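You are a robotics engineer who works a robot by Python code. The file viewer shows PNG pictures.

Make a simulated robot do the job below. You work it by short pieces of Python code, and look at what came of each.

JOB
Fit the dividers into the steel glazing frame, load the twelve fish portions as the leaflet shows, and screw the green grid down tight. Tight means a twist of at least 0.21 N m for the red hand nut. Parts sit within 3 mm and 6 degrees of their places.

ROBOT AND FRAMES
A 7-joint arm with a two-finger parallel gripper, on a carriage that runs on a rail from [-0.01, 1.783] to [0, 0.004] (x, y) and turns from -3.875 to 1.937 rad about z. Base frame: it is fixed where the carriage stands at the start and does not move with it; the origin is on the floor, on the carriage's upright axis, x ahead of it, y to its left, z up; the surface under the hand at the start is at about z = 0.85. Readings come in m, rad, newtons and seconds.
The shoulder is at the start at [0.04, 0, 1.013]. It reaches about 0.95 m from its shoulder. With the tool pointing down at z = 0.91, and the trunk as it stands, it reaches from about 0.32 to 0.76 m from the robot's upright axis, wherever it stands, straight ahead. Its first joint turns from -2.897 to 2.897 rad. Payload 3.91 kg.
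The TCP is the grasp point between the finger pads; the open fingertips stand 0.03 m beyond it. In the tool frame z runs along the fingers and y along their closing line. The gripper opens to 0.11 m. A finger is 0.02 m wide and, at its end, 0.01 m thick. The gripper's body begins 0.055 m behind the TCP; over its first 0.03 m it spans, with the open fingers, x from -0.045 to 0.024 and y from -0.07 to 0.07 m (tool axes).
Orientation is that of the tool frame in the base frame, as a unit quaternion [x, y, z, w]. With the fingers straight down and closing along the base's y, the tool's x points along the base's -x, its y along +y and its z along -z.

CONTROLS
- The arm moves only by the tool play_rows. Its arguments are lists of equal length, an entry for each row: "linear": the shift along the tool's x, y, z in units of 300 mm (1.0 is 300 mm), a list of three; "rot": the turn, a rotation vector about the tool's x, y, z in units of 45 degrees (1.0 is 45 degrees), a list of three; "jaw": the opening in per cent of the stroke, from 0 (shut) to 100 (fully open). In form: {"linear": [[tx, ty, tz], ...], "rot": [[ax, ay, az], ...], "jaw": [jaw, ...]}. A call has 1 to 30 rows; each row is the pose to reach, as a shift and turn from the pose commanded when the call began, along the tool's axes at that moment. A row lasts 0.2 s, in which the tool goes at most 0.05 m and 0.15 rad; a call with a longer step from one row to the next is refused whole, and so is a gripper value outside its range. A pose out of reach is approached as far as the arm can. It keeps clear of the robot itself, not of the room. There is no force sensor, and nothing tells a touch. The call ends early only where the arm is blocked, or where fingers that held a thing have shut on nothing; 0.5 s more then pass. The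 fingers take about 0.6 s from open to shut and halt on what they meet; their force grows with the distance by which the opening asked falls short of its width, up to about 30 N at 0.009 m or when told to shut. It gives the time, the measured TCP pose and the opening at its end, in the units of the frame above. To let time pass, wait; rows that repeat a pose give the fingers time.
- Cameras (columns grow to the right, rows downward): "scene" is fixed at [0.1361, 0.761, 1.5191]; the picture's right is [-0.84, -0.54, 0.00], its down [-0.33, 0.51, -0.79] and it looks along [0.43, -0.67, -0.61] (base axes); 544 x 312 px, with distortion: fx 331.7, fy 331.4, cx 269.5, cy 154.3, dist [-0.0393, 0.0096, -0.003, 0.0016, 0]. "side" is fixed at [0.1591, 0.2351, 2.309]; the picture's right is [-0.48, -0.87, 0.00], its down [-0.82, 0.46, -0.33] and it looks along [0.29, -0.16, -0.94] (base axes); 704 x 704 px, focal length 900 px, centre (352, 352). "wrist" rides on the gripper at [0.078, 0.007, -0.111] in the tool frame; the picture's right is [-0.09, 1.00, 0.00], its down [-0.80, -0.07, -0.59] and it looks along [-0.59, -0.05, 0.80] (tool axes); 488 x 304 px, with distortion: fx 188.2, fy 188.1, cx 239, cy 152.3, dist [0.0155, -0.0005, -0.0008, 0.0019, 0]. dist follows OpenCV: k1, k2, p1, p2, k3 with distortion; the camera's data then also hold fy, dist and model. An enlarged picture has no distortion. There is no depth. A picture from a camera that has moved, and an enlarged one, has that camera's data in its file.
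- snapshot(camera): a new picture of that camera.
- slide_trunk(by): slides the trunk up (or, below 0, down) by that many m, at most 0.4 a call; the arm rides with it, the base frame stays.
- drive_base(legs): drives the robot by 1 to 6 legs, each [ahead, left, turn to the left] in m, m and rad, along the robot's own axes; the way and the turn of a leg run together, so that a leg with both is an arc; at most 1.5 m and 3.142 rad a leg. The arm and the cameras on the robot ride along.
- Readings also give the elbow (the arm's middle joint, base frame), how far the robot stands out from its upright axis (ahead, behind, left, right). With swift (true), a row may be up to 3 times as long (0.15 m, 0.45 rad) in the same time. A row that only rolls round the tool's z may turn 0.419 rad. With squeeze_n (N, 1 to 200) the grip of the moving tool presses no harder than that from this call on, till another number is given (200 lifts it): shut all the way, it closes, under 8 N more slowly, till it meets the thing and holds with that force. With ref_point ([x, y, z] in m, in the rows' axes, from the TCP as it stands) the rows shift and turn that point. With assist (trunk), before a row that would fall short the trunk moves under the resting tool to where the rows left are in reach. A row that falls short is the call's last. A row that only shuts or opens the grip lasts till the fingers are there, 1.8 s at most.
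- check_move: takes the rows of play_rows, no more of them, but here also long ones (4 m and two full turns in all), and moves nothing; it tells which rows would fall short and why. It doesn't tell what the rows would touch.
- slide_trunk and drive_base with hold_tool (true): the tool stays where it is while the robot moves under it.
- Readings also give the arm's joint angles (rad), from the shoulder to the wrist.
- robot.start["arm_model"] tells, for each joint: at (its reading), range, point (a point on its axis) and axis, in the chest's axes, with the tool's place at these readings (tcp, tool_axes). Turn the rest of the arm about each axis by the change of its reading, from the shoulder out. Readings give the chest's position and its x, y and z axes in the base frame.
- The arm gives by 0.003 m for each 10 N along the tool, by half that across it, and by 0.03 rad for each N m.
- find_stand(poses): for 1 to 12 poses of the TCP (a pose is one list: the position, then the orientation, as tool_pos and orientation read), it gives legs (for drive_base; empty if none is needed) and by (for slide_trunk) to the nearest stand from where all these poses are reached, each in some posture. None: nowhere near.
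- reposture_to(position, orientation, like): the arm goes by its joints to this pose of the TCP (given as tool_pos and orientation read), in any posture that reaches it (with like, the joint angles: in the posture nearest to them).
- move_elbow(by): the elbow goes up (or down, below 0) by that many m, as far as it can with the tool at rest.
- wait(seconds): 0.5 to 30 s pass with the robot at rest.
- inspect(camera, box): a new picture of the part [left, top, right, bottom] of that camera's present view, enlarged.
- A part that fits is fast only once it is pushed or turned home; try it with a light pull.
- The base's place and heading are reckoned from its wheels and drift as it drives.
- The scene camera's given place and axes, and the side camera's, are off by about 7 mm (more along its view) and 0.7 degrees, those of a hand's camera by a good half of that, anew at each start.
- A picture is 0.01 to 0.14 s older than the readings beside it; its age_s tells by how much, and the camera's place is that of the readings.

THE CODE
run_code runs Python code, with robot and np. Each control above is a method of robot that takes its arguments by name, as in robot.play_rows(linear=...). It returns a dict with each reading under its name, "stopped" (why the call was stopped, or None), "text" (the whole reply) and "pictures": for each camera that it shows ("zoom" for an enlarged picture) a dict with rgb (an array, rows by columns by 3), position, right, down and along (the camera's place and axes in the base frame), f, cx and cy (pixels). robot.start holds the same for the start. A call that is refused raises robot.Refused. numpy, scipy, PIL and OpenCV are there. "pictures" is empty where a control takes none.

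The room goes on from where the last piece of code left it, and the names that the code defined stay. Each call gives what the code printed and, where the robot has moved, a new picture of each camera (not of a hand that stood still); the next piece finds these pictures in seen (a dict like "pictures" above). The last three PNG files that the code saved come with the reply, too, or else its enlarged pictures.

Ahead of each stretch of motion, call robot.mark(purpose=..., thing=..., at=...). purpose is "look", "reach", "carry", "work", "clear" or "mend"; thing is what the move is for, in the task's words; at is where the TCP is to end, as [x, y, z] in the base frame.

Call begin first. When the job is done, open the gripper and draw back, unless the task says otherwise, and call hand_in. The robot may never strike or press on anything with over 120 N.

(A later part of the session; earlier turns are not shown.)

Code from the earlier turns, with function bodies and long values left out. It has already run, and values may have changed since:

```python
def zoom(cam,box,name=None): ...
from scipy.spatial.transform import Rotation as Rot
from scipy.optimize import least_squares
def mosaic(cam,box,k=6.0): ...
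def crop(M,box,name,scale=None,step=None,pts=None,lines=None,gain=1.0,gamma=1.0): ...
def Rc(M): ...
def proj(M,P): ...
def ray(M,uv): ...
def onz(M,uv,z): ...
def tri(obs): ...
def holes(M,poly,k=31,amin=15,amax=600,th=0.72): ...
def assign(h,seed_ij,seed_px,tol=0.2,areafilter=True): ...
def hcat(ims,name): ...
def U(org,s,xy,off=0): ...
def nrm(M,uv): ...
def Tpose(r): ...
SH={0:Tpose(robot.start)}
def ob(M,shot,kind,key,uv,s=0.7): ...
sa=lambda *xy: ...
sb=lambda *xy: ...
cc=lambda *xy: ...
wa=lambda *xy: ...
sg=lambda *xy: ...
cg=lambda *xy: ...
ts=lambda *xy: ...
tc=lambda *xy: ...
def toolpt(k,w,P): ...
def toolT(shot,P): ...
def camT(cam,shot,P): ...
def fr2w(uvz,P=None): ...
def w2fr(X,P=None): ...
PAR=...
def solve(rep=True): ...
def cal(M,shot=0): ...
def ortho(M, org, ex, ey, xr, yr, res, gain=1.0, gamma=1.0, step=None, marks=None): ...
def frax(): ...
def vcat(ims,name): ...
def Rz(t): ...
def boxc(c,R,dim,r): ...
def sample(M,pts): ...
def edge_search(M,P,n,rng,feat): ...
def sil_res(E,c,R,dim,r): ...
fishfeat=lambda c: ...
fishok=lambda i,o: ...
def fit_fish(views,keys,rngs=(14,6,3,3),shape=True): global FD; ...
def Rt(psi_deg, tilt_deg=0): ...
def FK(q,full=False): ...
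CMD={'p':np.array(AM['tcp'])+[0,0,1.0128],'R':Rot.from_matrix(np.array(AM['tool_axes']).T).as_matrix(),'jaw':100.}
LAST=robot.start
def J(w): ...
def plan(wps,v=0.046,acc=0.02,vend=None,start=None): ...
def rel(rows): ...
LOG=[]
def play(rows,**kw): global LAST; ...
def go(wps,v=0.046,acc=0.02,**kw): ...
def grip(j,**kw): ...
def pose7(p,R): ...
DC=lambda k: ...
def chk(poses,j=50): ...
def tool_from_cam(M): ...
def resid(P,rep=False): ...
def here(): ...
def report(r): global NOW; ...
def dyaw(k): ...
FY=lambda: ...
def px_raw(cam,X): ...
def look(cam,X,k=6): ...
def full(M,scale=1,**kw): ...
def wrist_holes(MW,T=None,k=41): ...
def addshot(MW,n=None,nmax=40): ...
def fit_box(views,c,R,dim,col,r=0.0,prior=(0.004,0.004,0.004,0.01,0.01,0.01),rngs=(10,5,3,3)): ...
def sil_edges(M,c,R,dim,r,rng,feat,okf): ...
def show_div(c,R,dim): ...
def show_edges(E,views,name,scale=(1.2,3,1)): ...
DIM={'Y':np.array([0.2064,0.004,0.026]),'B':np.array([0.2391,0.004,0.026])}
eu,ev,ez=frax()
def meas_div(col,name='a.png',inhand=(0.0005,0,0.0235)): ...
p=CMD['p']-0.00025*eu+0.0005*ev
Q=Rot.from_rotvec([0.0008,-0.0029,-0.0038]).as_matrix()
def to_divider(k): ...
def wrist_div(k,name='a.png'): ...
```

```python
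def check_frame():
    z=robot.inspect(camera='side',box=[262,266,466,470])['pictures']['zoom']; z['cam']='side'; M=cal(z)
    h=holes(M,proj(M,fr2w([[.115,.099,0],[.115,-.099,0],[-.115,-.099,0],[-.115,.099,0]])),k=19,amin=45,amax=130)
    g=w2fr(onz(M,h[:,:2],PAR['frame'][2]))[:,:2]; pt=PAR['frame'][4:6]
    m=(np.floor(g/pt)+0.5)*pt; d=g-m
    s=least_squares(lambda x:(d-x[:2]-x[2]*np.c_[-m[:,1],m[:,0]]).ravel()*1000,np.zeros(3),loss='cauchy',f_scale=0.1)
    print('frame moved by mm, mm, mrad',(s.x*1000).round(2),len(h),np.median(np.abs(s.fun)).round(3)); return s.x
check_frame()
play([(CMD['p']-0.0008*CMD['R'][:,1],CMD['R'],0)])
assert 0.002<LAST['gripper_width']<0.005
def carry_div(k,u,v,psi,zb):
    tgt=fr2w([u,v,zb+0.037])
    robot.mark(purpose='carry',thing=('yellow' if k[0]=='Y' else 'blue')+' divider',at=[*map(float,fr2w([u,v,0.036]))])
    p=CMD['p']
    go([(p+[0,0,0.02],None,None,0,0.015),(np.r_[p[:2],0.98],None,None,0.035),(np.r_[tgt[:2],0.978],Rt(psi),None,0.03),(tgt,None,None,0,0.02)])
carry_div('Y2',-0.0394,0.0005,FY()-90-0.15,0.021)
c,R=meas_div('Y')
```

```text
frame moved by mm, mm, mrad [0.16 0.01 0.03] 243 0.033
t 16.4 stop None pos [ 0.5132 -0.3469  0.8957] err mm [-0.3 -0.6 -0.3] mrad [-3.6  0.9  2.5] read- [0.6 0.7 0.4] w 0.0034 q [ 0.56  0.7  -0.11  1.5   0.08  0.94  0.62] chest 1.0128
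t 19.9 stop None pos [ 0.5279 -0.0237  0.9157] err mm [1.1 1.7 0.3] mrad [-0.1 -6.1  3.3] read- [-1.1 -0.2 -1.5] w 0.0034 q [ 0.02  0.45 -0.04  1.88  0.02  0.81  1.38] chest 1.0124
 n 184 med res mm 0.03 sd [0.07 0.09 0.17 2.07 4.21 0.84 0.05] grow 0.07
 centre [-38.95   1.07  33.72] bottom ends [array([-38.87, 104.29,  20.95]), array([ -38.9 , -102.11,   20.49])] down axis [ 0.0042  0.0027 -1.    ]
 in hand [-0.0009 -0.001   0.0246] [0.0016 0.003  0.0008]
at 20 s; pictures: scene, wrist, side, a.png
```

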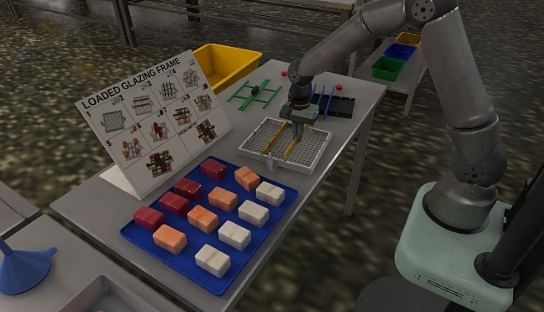

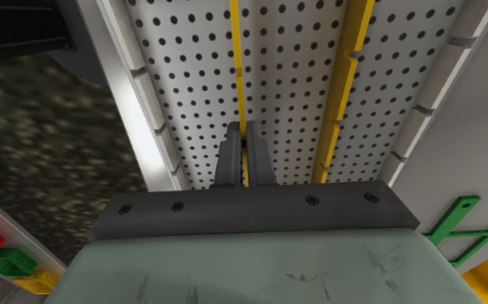

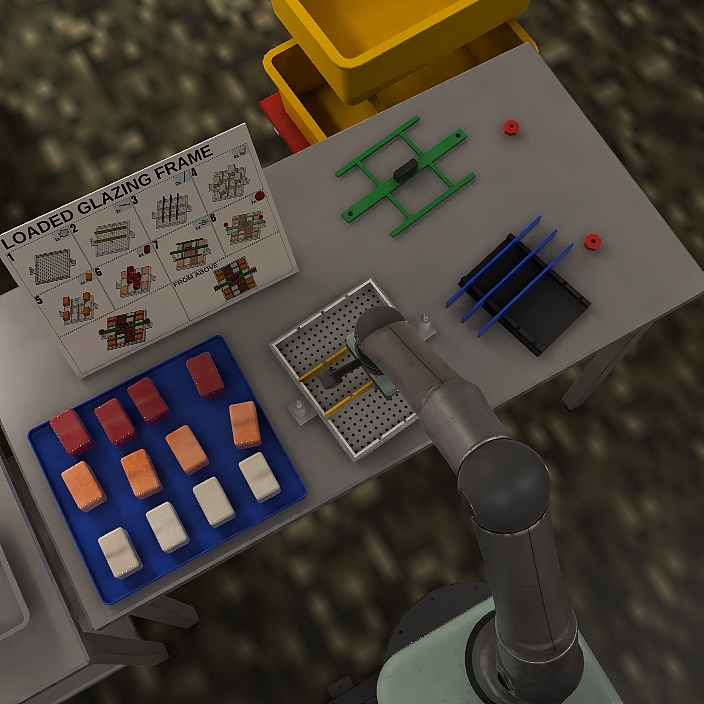

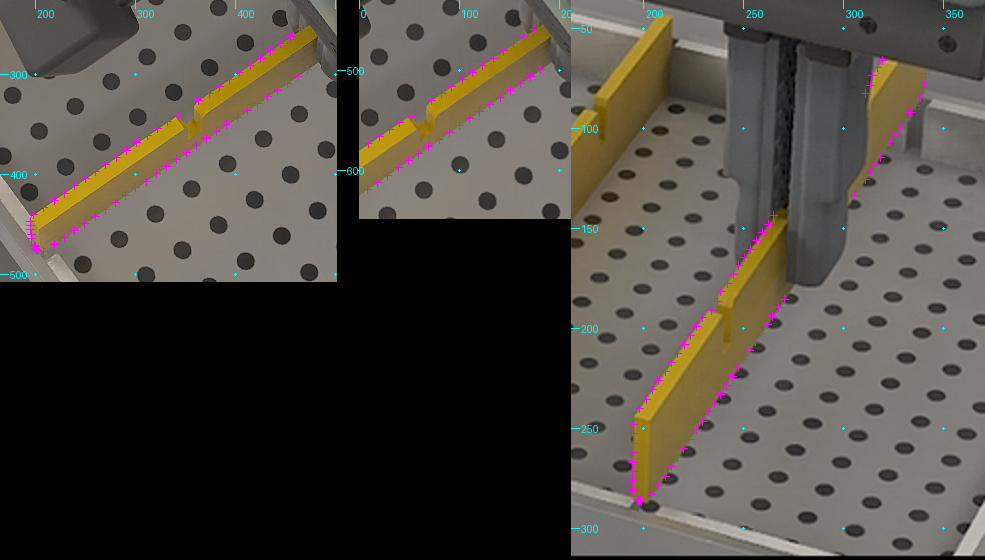

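```python
def ends(c,R,dim): return np.array([w2fr(c+R@np.array([s*dim[0]/2,0,dim[2]/2])) for s in (1,-1)])
def insert(col,du,dv,dyawr=0,zgo=0.0125):
    global c,R
    zb=ends(c,R,DIM[col])[:,2].mean()
    p=CMD['p']+du*eu+dv*ev
    robot.mark(purpose='work',thing=('yellow' if col=='Y' else 'blue')+' divider',at=[*map(float,p-zb*ez)])
    go([(p-0.0008*ez,Rz(dyawr)@CMD['R'],None,0.0005,0.002),(p-(zb-zgo)*ez,None,None,0,0.003)])
    c,R=meas_div(col)
    e=ends(c,R,DIM[col])
    if np.abs(e[:,2]-zgo).max()>0.0018: print('NOT IN'); return False
    go([(CMD['p']-(e[:,2].mean()+0.0025)*ez,None,None,0,0.005)])
    c,R=meas_div(col); return True
insert('Y',-0.0004,-0.0011)
```

```text
t 20.9 stop None pos [ 0.5278 -0.0268  0.906 ] err mm [ 1.2 -0.3 -1.2] mrad [-2.1 -2.7  4.8] read- [-0.6  1.3  0.7] w 0.0034 q [ 0.02  0.46 -0.04  1.88  0.02  0.79  1.38] chest 1.0124
 n 176 med res mm 0.03 sd [0.07 0.1  0.18 2.43 4.78 0.89 0.06] grow 0.0
 centre [-39.44  -0.89  25.27] bottom ends [array([-39.41, 102.35,  12.57]), array([ -39.49, -104.05,   11.97])] down axis [-0.001   0.0028 -1.    ]
 in hand [ 0.0002 -0.0008  0.0233] [0.0031 0.0053 0.0026]
t 22.0 stop None pos [ 0.5272 -0.0275  0.8948] err mm [ 0.6 -1.1  2.3] mrad [-4.2 -8.8  6.6] read- [-0.8  1.6 -1.3] w 0.0034 q [ 0.02  0.48 -0.04  1.9   0.02  0.75  1.38] chest 1.0125
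 n 135 med res mm 0.064 sd [0.11 0.22 0.28 3.78 5.42 1.6  0.07] grow 0.12
 centre [-39.92  -2.17  12.14] bottom ends [array([-39.67, 100.99,  -1.16]), array([ -40.02, -105.41,   -0.55])] down axis [ 0.0065 -0.0022 -1.    ]
 in hand [-0.0003 -0.0008  0.0252] [0.0021 0.0023 0.0057]
at 22 s; pictures: scene, wrist, side, a.png
```

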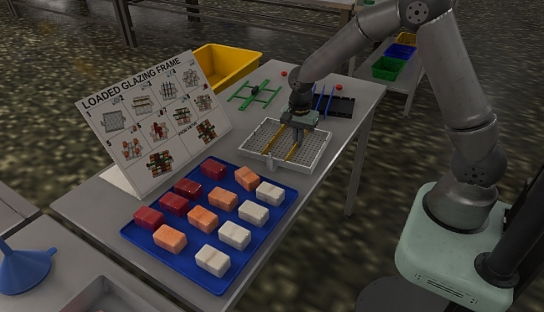

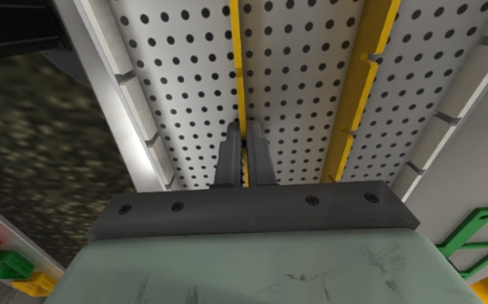

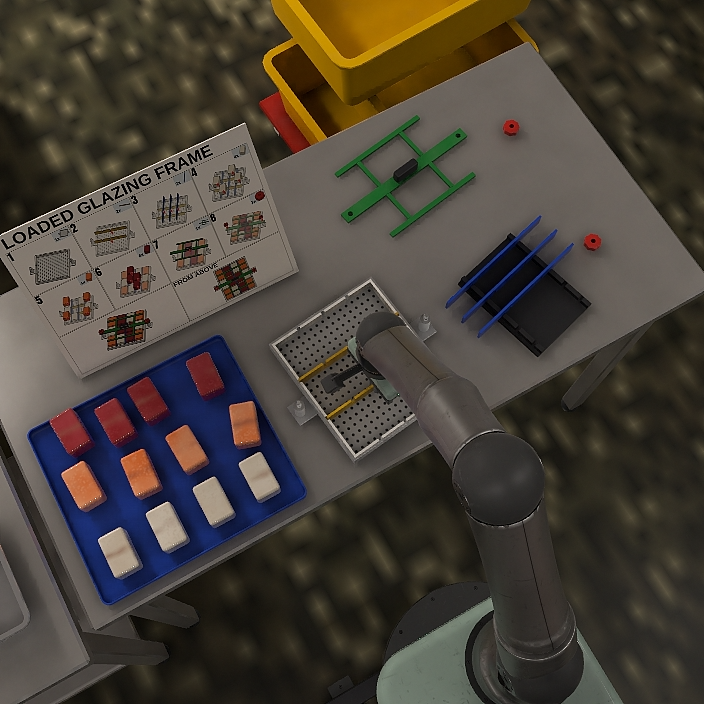

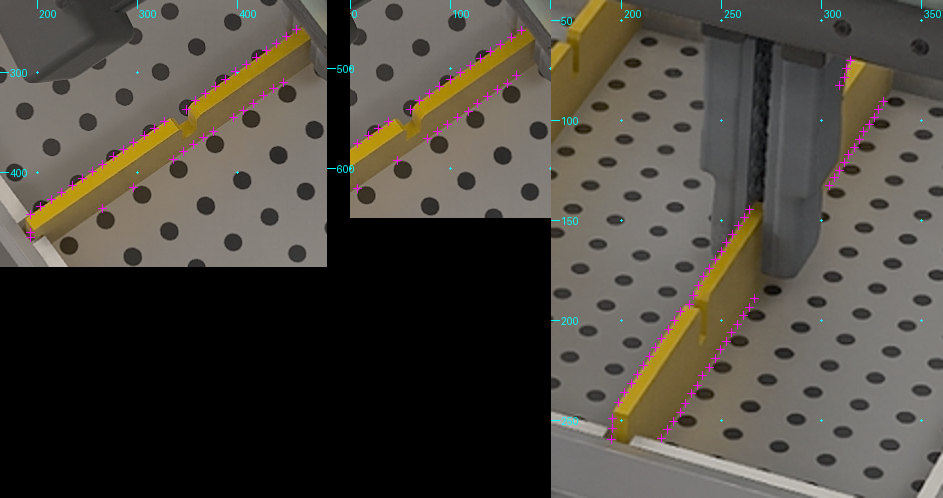

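```python
check_frame()
a=look('side',fr2w([0,0.06,0])); b=look('scene',fr2w([0,0,0.01]))
hcat([full(a,1.2,gamma=0.7),full(b,1.8,gamma=0.7)],'a.png')
for l in LOG[-4:]: print(l[1]['joint angles'],l[1]['chest position'],l[1]['chest axes'][0],l[1]['robot x, y, heading'])
```

```text
frame moved by mm, mm, mrad [0.16 0.01 0.02] 128 0.033
[0.557, 0.698, -0.108, 1.503, 0.08, 0.942, 0.616] [0.0001, -0.0002, 1.0128] [1.0, 0.0, 0.0] [0.0016, 0.0032, -0.0]
[0.019, 0.45, -0.038, 1.878, 0.023, 0.812, 1.384] [0.0, -0.0002, 1.0124] [1.0, 0.0, 0.0001] [0.0016, 0.0032, -0.0]
[0.021, 0.463, -0.038, 1.885, 0.023, 0.792, 1.379] [0.0001, -0.0002, 1.0124] [1.0, 0.0, -0.0001] [0.0015, 0.0032, -0.0]
[0.019, 0.482, -0.04, 1.897, 0.023, 0.754, 1.379] [0.0, -0.0, 1.0125] [1.0, 0.0001, 0.0001] [0.0016, 0.0032, -0.0]
at 22 s; pictures: a.png
```

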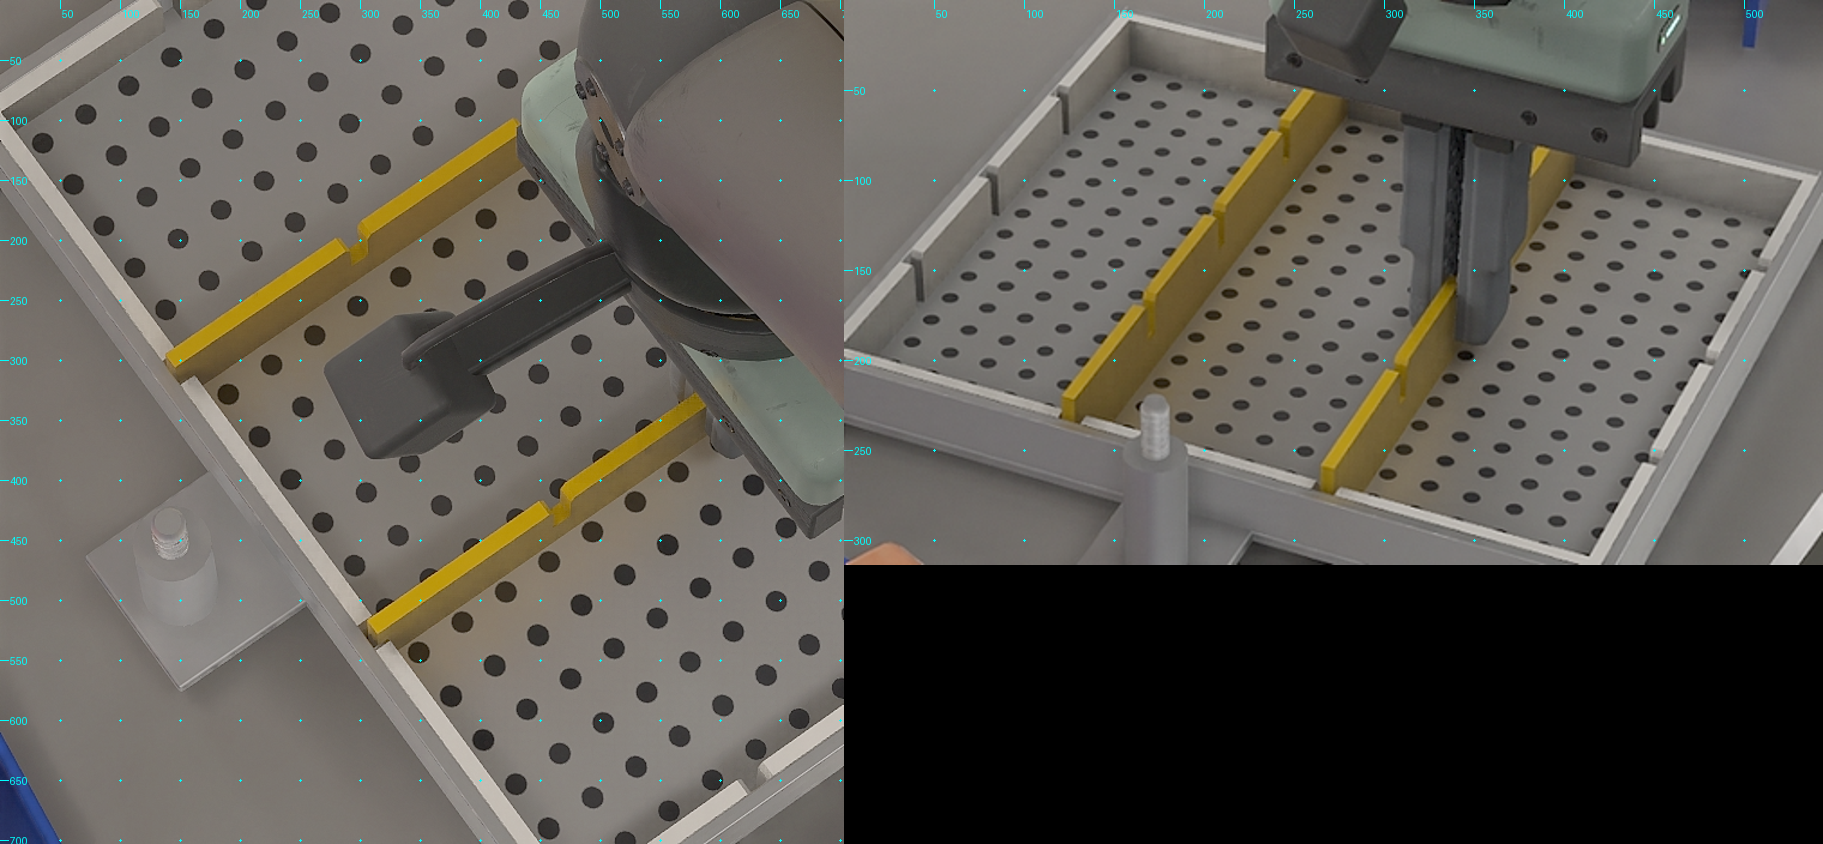

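```python
ortho(a,fr2w([0,0,0.0255]),eu,ev,(-0.055,0.055),(0.035,0.112),0.0001,gamma=0.7).save('a.png')
```

```text
at 22 s; pictures: a.png
```

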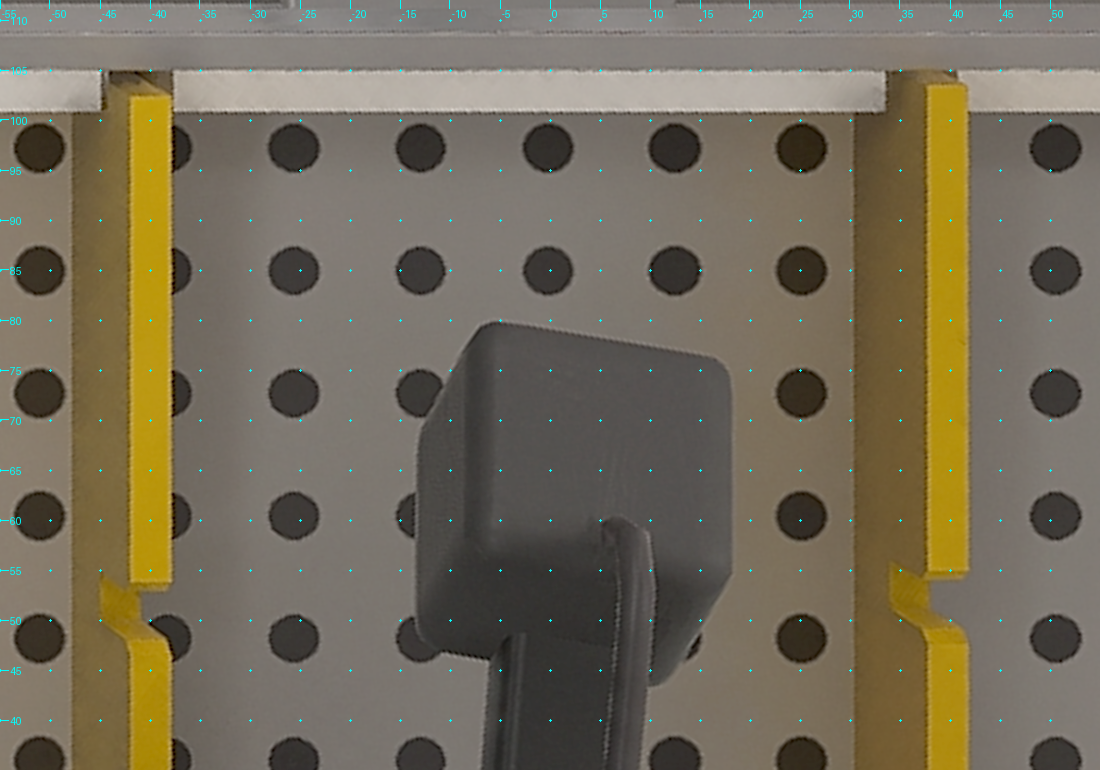

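```python
to_divider('B1')
wrist_div('B1')
```

```text
t 22.8 stop None pos [ 0.5269 -0.028   0.8928] err mm [ 0.3 -1.5 -0.6] mrad [-1.   4.3  4.3] read- [ 0.4 -0.5 -0.2] w 0.0204 q [ 0.02  0.49 -0.04  1.89  0.02  0.77  1.37] chest 1.0124
t 26.3 stop None pos [ 0.5515 -0.3358  0.8955] err mm [ 0.6  0.3 -0.5] mrad [ 0.5  0.5 -0.5] read- [ 0.6  0.2 -0.6] w 0.0232 q [ 0.53  0.76 -0.08  1.39  0.07  1.    0.68] chest 1.0132
 n 80 med res mm 0.054 sd [1.05 3.86 0.5  1.   1.   0.68 0.03] grow 0.05
divider in tool frame [-0.0002 -0.0011  0.0235] [-0.0005 -0.0007  0.0007]
at 26 s; pictures: scene, wrist, side, a.png
```

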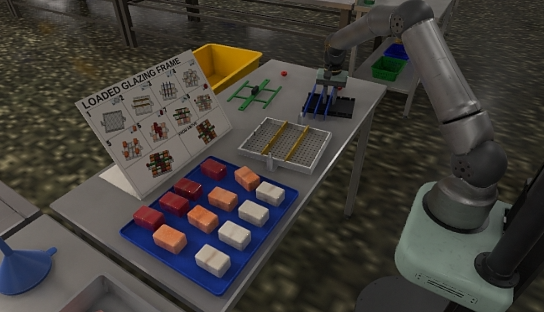

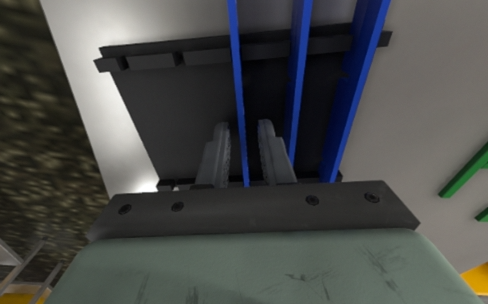

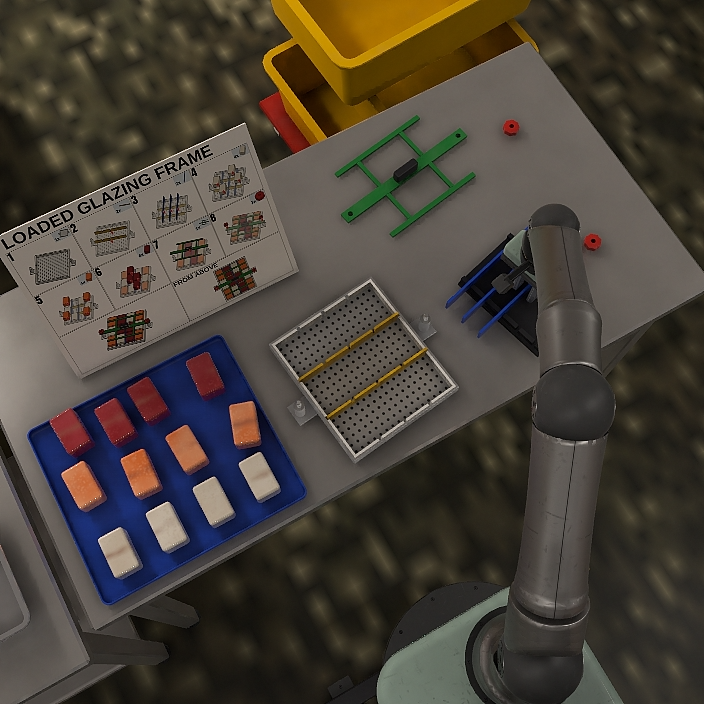

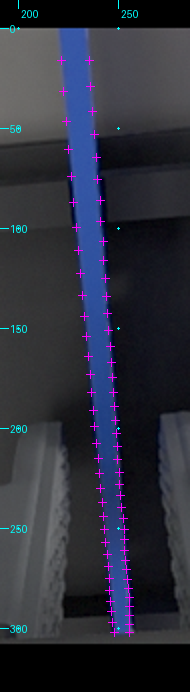

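```python
def topview(name='b.png',z=0.0255,res=0.0002):
    M=cal(mosaic('side',[262,262,470,470]))
    ortho(M,fr2w([0,0,z]),eu,ev,(-0.13,0.13),(-0.15,0.15),res,gamma=0.7).save(name); return M
MT=topview()
play([(CMD['p']-0.0007*CMD['R'][:,1],CMD['R'],0)])
assert 0.002<LAST['gripper_width']<0.005
carry_div('B1',0,0.0509,FY()+0.1,0.0285)
c,R=meas_div('B')
```

```text
t 26.8 stop None pos [ 0.5512 -0.3361  0.8953] err mm [ 1.1  0.3 -0.7] mrad [ 0.9 -0.6 -0.4] read- [ 0.7  0.3 -0.5] w 0.0033 q [ 0.53  0.76 -0.08  1.39  0.07  1.    0.68] chest 1.0132
t 30.9 stop None pos [0.5612 0.0296 0.9244] err mm [1.2 0.1 1.5] mrad [ 1.5  2.9 -1.9] read- [-1.1 -0.2 -2. ] w 0.0033 q [ 0.16  0.53  0.28  1.74 -0.18  0.9   0.08] chest 1.0126
 n 256 med res mm 0.021 sd [0.05 0.02 0.03 2.63 0.51 0.31 0.03] grow 0.02
 centre [ 0.45 49.92 42.36] bottom ends [array([-119.15,   50.15,   29.87]), array([119.95,  49.71,  28.84])] down axis [-0.0044  0.0004 -1.    ]
 in hand [ 0.0007 -0.001   0.0246] [0.0009 0.0016 0.0017]
at 31 s; pictures: scene, wrist, side, b.png, a.png
```

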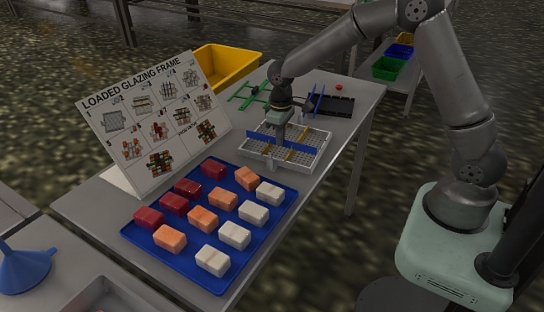

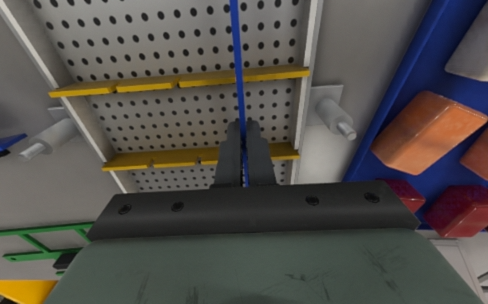

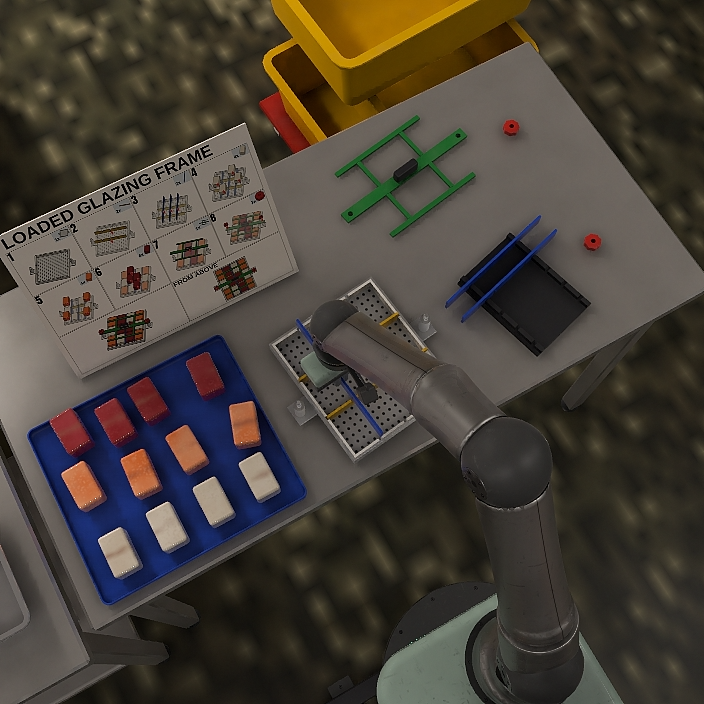

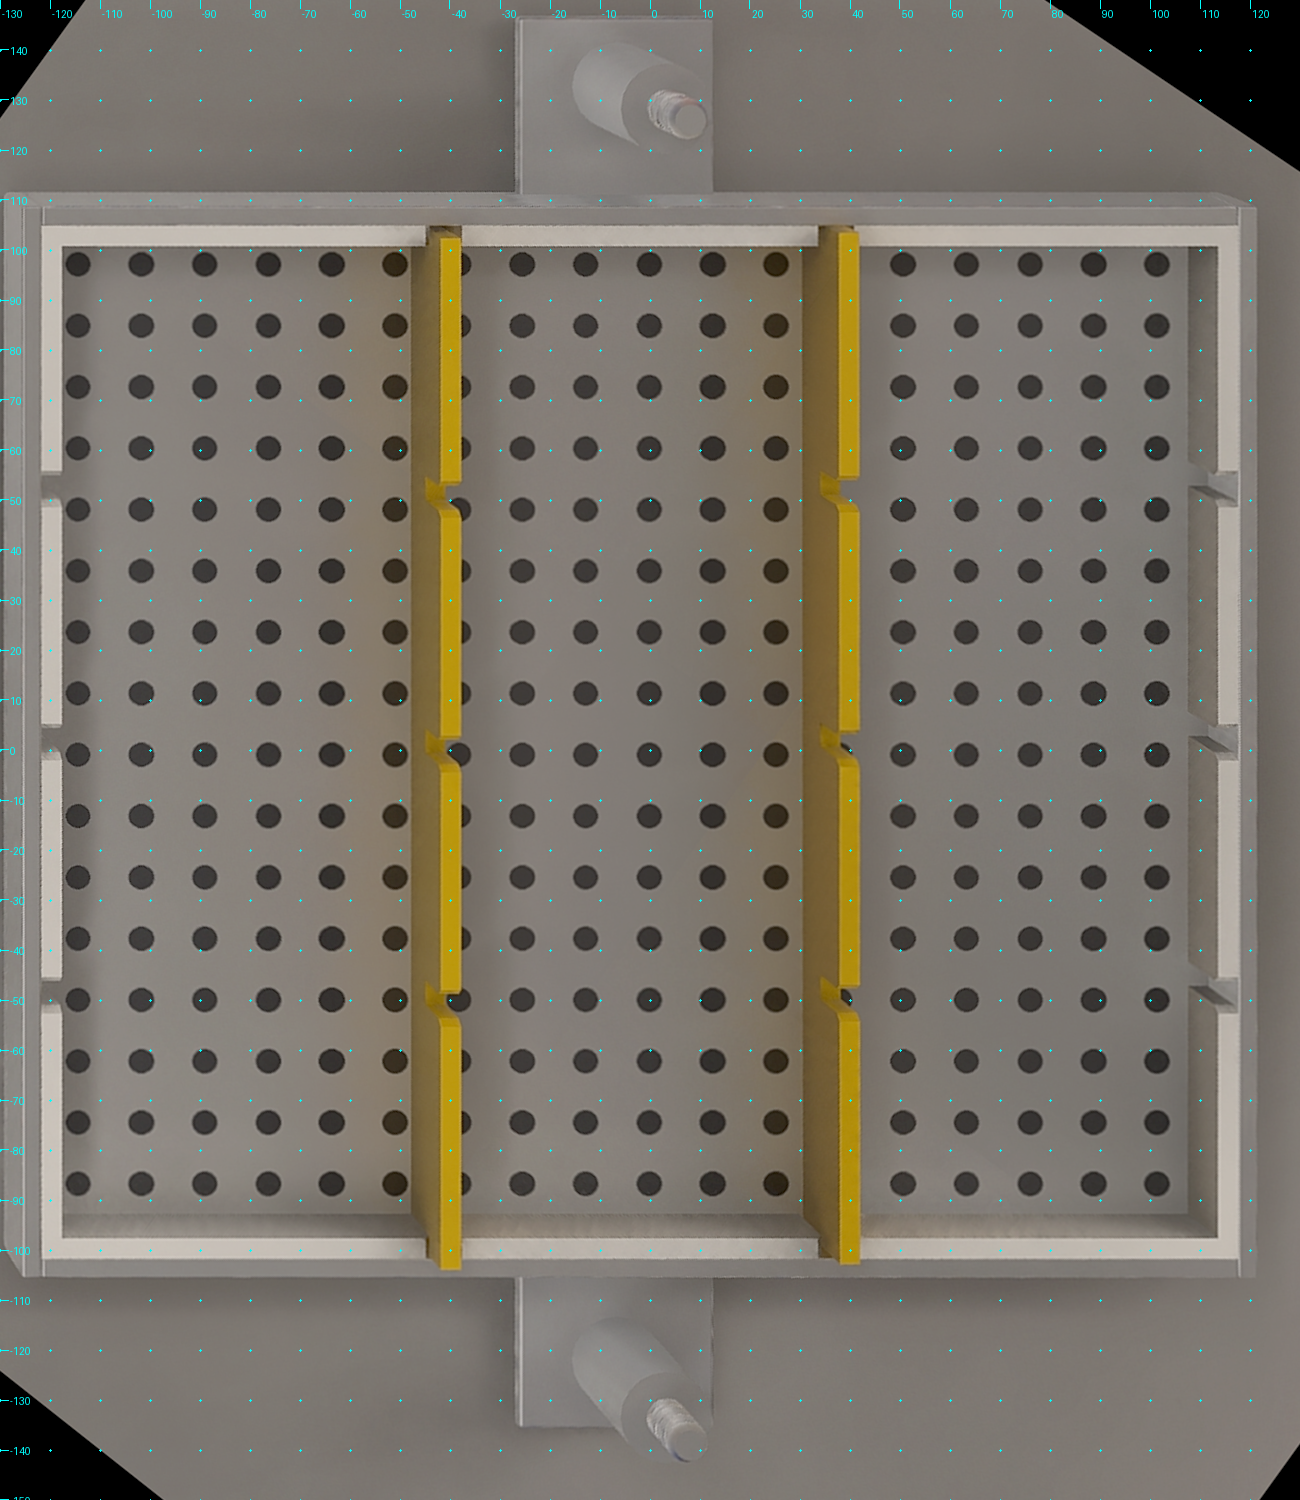

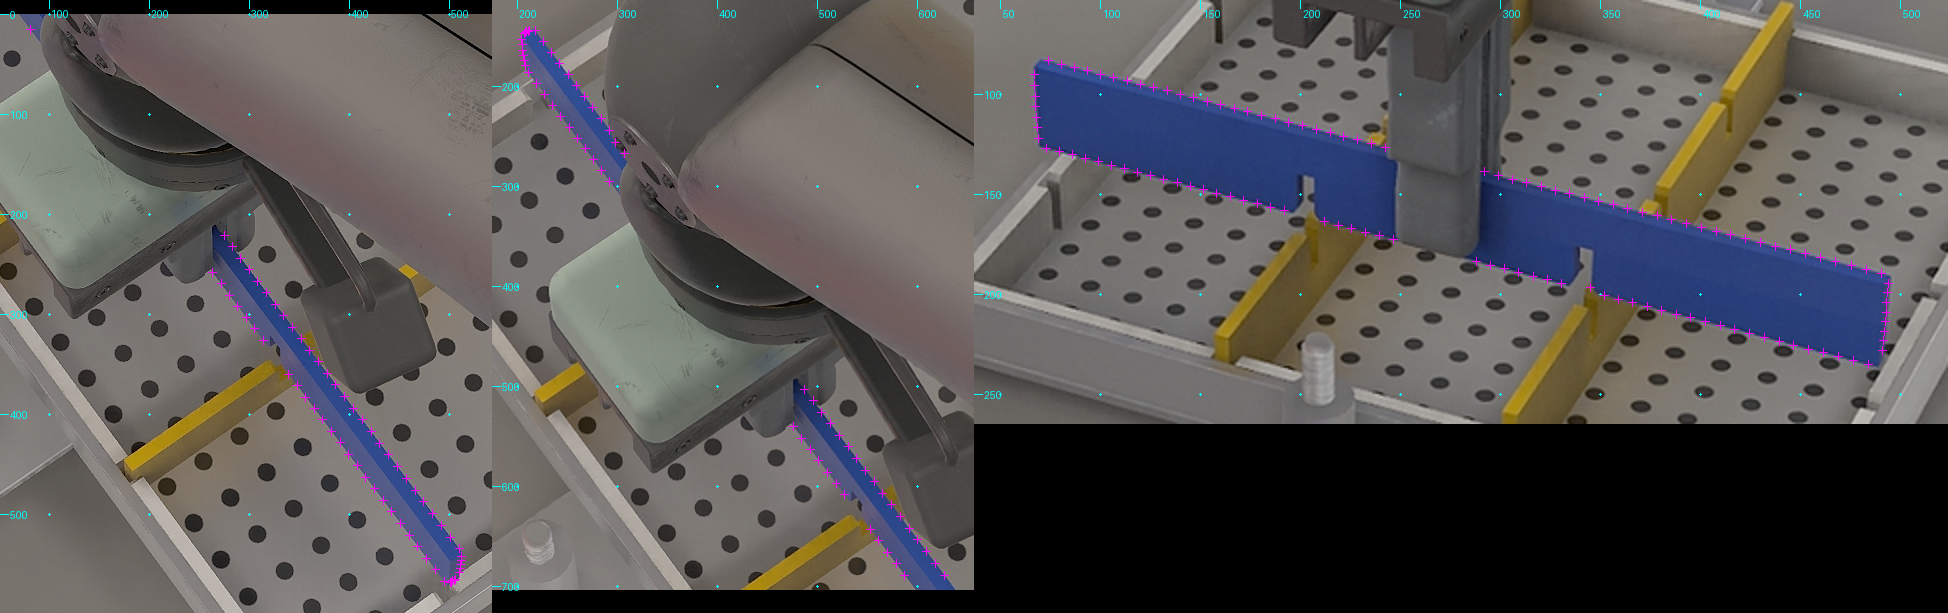

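```python
def blue_err(vt):
    e=ends(c,R,DIM['B']); return 0.0001-e[:,0].mean(),vt-e[:,1].mean(),-(e[1,1]-e[0,1])/0.239
go([(CMD['p']-0.0003*eu+0.0008*ev-0.0085*ez,Rz(0.0018)@CMD['R'],None,0,0.005)])
c,R=meas_div('B'); du,dv,dy=blue_err(0.0509); print(du,dv,dy)
if abs(du)<0.0008 and abs(dv)<0.001 and abs(dy)<0.005:
    insert('B',0.8*du,0.7*dv,0.7*dy,zgo=0.010)
```

```text
t 31.8 stop None pos [0.5594 0.029  0.9148] err mm [-0.1 -1.2  0.4] mrad [2.  5.6 3.8] read- [ 0.1  1.4 -1.6] w 0.0033 q [ 0.16  0.54  0.28  1.75 -0.18  0.88  0.08] chest 1.0126
 n 252 med res mm 0.026 sd [0.05 0.02 0.04 2.88 0.54 0.31 0.03] grow 0.04
 centre [ 0.19 51.26 33.92] bottom ends [array([-119.44,   50.88,   21.64]), array([119.66,  51.63,  20.2 ])] down axis [-0.0059 -0.0012 -1.    ]
 in hand [-0.0008  0.0007  0.0234] [0.0031 0.0007 0.0042]
-1.1145693136048546e-05 -0.0003557229344395424 -0.003164529613189284
t 32.9 stop None pos [0.5592 0.0297 0.9032] err mm [-0.4 -0.2 -0.2] mrad [-0.4  0.8  3.3] read- [ 1.1 -0.3 -1.6] w 0.0033 q [ 0.15  0.55  0.28  1.76 -0.19  0.85  0.09] chest 1.0126
 n 224 med res mm 0.027 sd [0.07 0.03 0.04 3.19 0.59 0.32 0.03] grow -0.01
 centre [ 0.04 51.16 22.43] bottom ends [array([-119.53,   50.96,    9.59]), array([119.57,  51.44,   9.27])] down axis [-0.0017  0.0031 -1.    ]
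 in hand [-0.0008 -0.0001  0.0234] [-0.0036  0.0005  0.0026]
t 33.9 stop None pos [0.5598 0.0305 0.8936] err mm [0.2 0.5 2. ] mrad [-0.3  0.1  3.7] read- [-0.1 -0.9 -1.2] w 0.0033 q [ 0.15  0.57  0.27  1.77 -0.2   0.83  0.09] chest 1.0128
 n 161 med res mm 0.038 sd [0.08 0.04 0.05 4.03 0.73 0.43 0.04] grow 0.05
 centre [-0.17 51.13 12.51] bottom ends [array([-119.71,   50.93,   -0.54]), array([119.39,  51.37,  -0.44])] down axis [ 0.0002  0.0014 -1.    ]
 in hand [ 0.0001 -0.0008  0.0237] [-0.0017 -0.0005  0.0032]
at 34 s; pictures: scene, wrist, side, a.png
```

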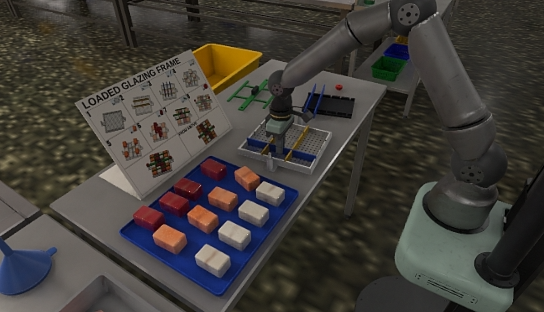

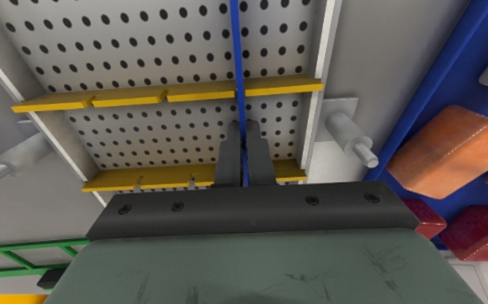

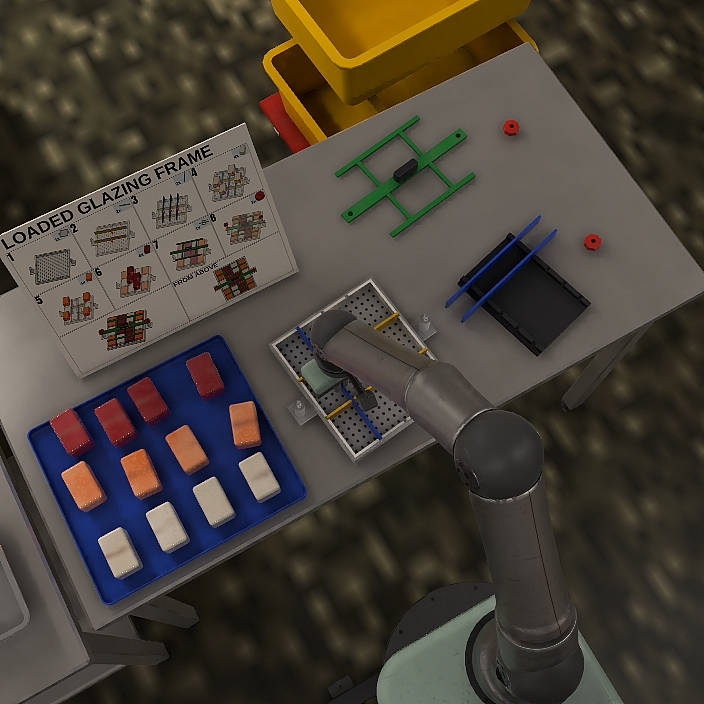

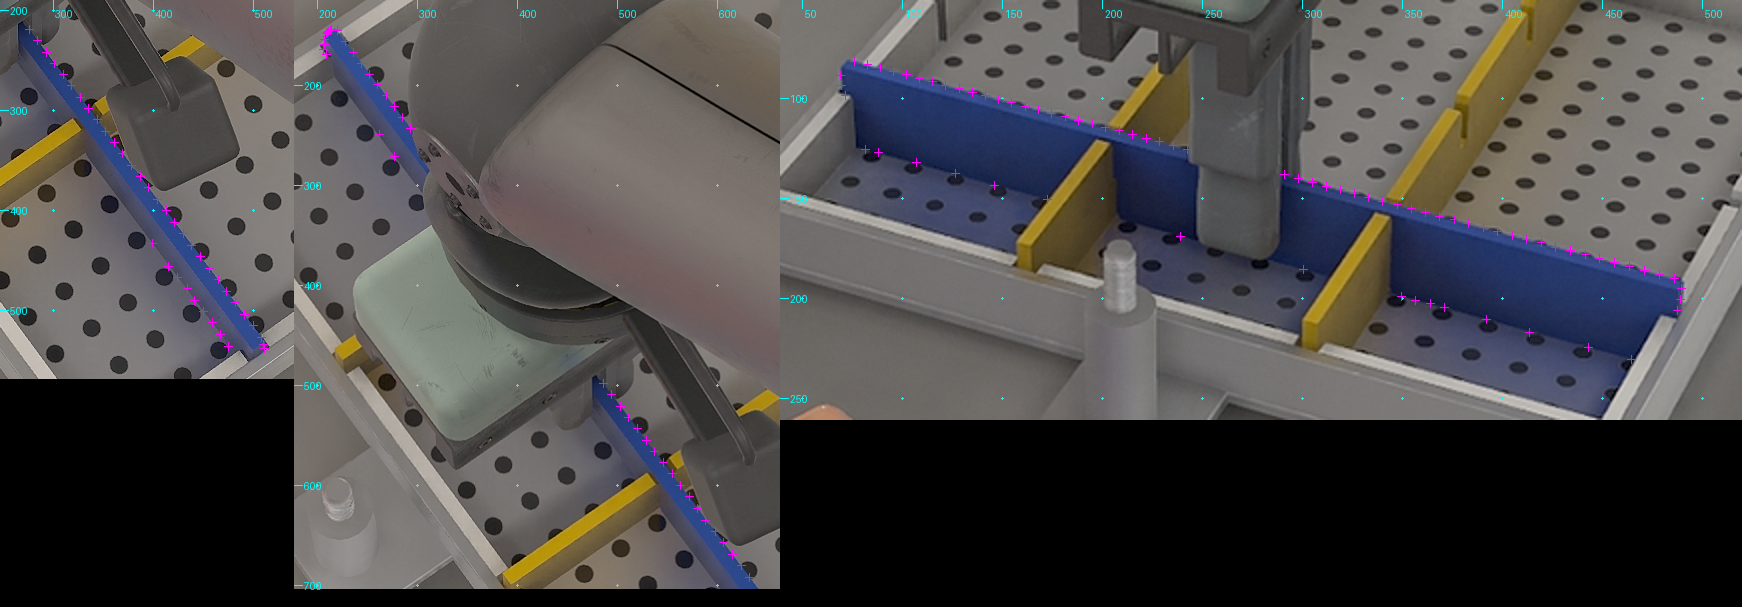

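```python
def wrist_div(k,name='b.png'):
    z=robot.inspect(camera='wrist',box=[120,0,364,190])['pictures']['zoom']; z['cam']='wrist'
    SH['tmp']=NOW; M=cal(z,'tmp'); del SH['tmp']
    tp,tR=NOW
    c,R,E=fit_box([M],DC(k)-[0,0,0.013],Rt(dyaw(k)),DIM[k[0]],k[0],prior=(0.004,0.004,0.0005,0.001,0.001,0.01))
    print('divider in tool frame',tR.T@(c-tp),Rot.from_matrix(tR.T@R).as_rotvec())
    return (tR.T@(c-tp))[1]
def carry_div(k,u,v,psi,zb):
    tgt=fr2w([u,v,zb+0.0365])
    robot.mark(purpose='carry',thing='blue divider',at=[*map(float,fr2w([u,v,0.036]))])
    p=CMD['p']
    go([(p+[0,0,0.02],None,None,0,0.015),(np.r_[p[:2],0.98],None,None,0.035),(np.r_[tgt[:2],0.978],Rt(psi),None,0.03),(tgt+[0,0,0.012],None,None,0,0.02),(tgt,None,None,0,0.005)])
to_divider('B2')
dy_=wrist_div('B2'); assert abs(dy_)<0.003
play([(CMD['p']+(dy_+0.0003)*0.8*CMD['R'][:,1],CMD['R'],0)])
assert 0.002<LAST['gripper_width']<0.005
carry_div('B2',-0.0003,0.0005,FY()+0.08,0.021)
c,R=meas_div('B'); du,dv,dy=blue_err(0.0); print(du,dv,dy)
```

```text
t 34.7 stop None pos [0.5591 0.0299 0.8925] err mm [-0.5 -0.1 -0. ] mrad [0.9 0.8 3.5] read- [-0.1  0.9 -0.6] w 0.0205 q [ 0.15  0.57  0.27  1.77 -0.2   0.83  0.09] chest 1.0125
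t 38.8 stop None pos [ 0.5883 -0.3269  0.8968] err mm [ 0.8 -0.7  0.8] mrad [-1.  -1.5  3.1] read- [-1.3  1.4 -0.7] w 0.0231 q [ 0.49  0.82 -0.08  1.26  0.07  1.06  0.72] chest 1.0129
 n 80 med res mm 0.039 sd [1.06 3.88 0.5  1.   1.01 0.64 0.03] grow 0.15
divider in tool frame [0.0009 0.0003 0.0249] [0.0011 0.0013 0.0029]
t 39.3 stop None pos [ 0.5883 -0.327   0.8966] err mm [ 0.3 -0.9  0.6] mrad [-1.1 -1.2  2.9] read- [-1.3  1.4 -0.6] w 0.0033 q [ 0.49  0.82 -0.08  1.26  0.07  1.06  0.72] chest 1.0129
t 43.6 stop None pos [ 0.566  -0.0216  0.9155] err mm [ 0.3 -0.9  0.5] mrad [-1.4  1.8 -2.9] read- [-1.1  1.  -1.8] w 0.0033 q [ 0.23  0.55  0.26  1.74 -0.18  0.89 -0.02] chest 1.0125
 n 266 med res mm 0.021 sd [0.05 0.02 0.03 2.57 0.5  0.3  0.03] grow 0.03
 centre [-0.68  0.02 33.28] bottom ends [array([-120.26,    0.42,   20.59]), array([118.83,  -0.44,  19.96])] down axis [-0.0023 -0.0028 -1.    ]
 in hand [0.0005 0.0005 0.0248] [0.0013 0.0006 0.0021]
0.0008156232854519662 1.0770972317021392e-05 0.0035705202350459343
at 44 s; pictures: scene, wrist, side, a.png
```

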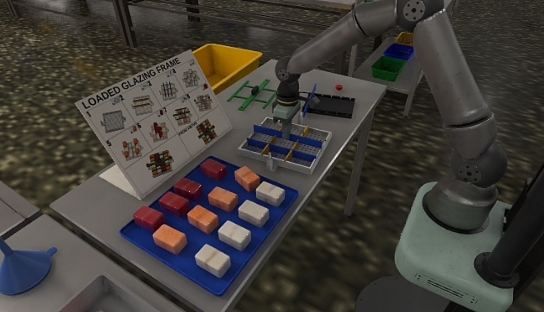

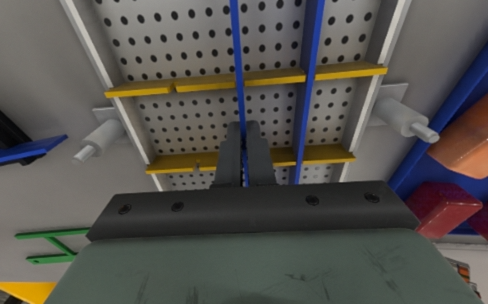

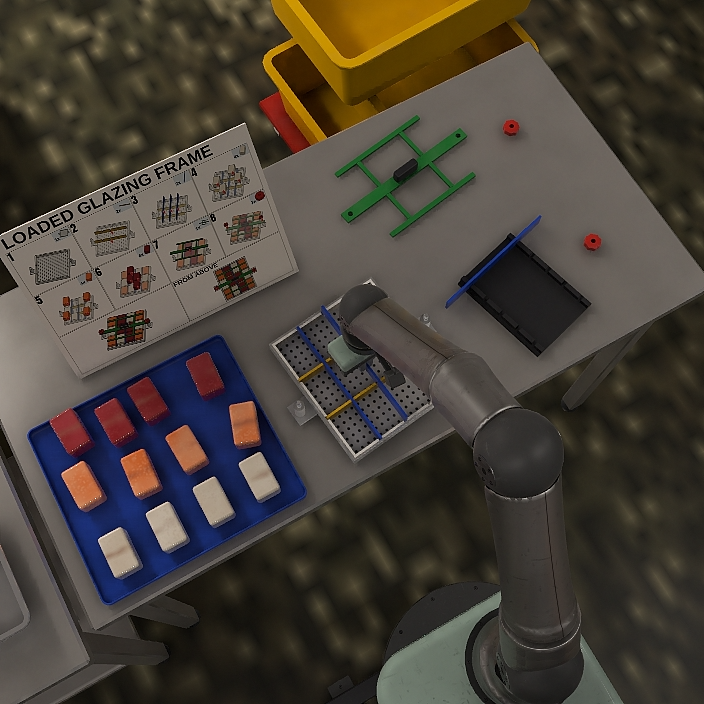

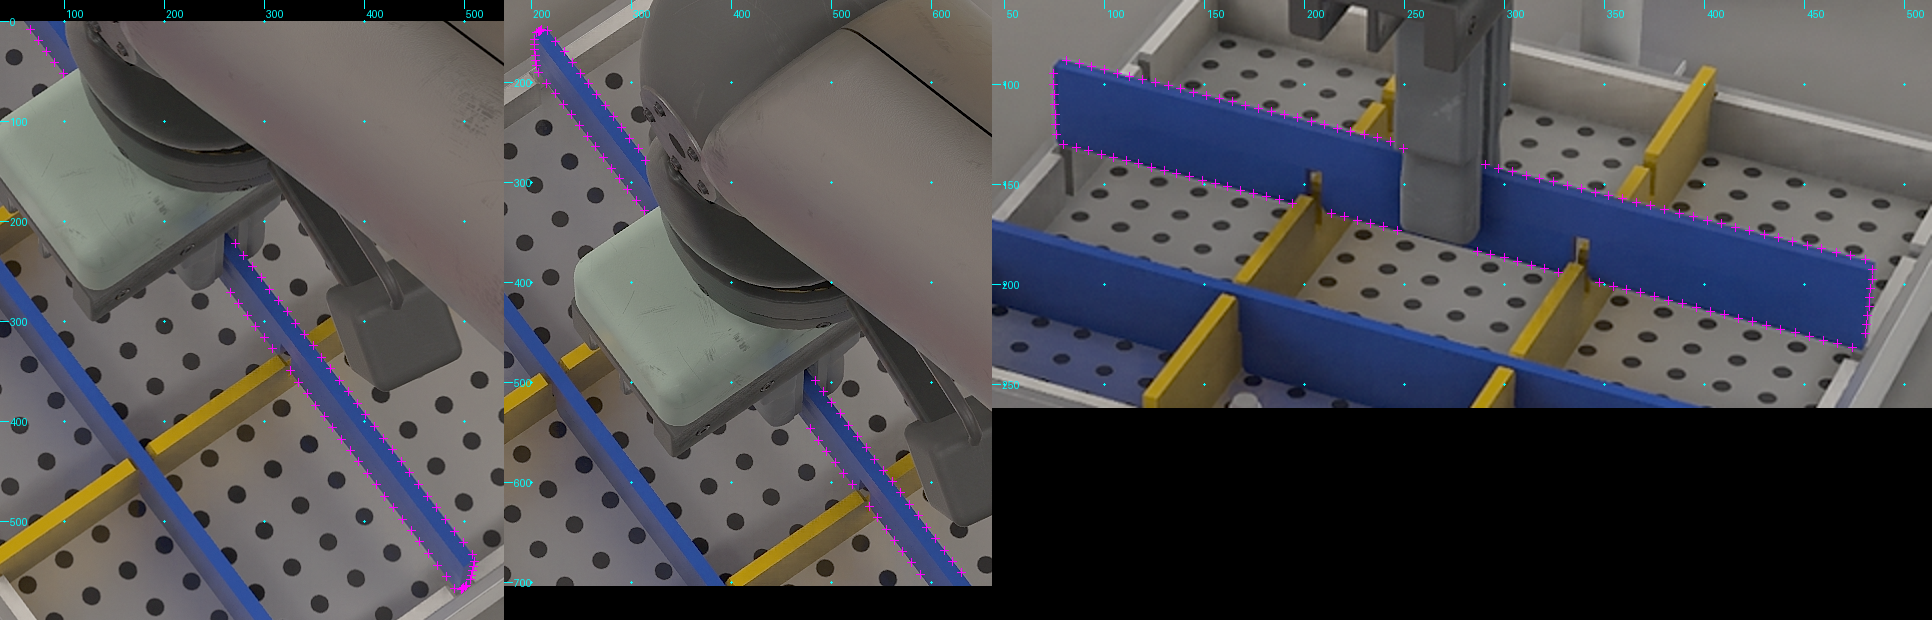

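```python
ok=insert('B',0.9*du,0,0.3*dy,zgo=0.010)
```

```text
t 44.8 stop None pos [ 0.5663 -0.0206  0.9027] err mm [-0.1 -0.1 -1.9] mrad [-1.4  3.3  3.9] read- [0.3 0.1 1. ] w 0.0033 q [ 0.23  0.56  0.26  1.74 -0.18  0.86 -0.02] chest 1.0125
 n 233 med res mm 0.022 sd [0.06 0.03 0.04 2.82 0.55 0.32 0.03] grow -0.0
 centre [ 0.18  0.05 22.22] bottom ends [array([-119.41,   -0.36,    9.57]), array([119.69,   0.44,   8.87])] down axis [-0.0028 -0.0008 -1.    ]
 in hand [ 0.0001 -0.0004  0.0231] [-0.0005 -0.0005  0.0031]
t 45.7 stop None pos [ 0.5675 -0.0202  0.8933] err mm [1.1 0.4 0.3] mrad [-0.5 -0.7  2. ] read- [-2.  -0.9  0.6] w 0.0033 q [ 0.23  0.58  0.25  1.75 -0.19  0.84 -0.01] chest 1.0126
 n 155 med res mm 0.037 sd [0.1  0.07 0.06 5.11 0.84 0.45 0.06] grow 0.2
 centre [ 0.22  0.14 12.38] bottom ends [array([-119.33,   -0.31,   -0.65]), array([119.77,   0.62,  -0.59])] down axis [ 0.0001  0.0014 -1.    ]
 in hand [ 0.0014 -0.0006  0.0235] [-0.0019  0.0004  0.0006]
at 46 s; pictures: scene, wrist, side, a.png
```

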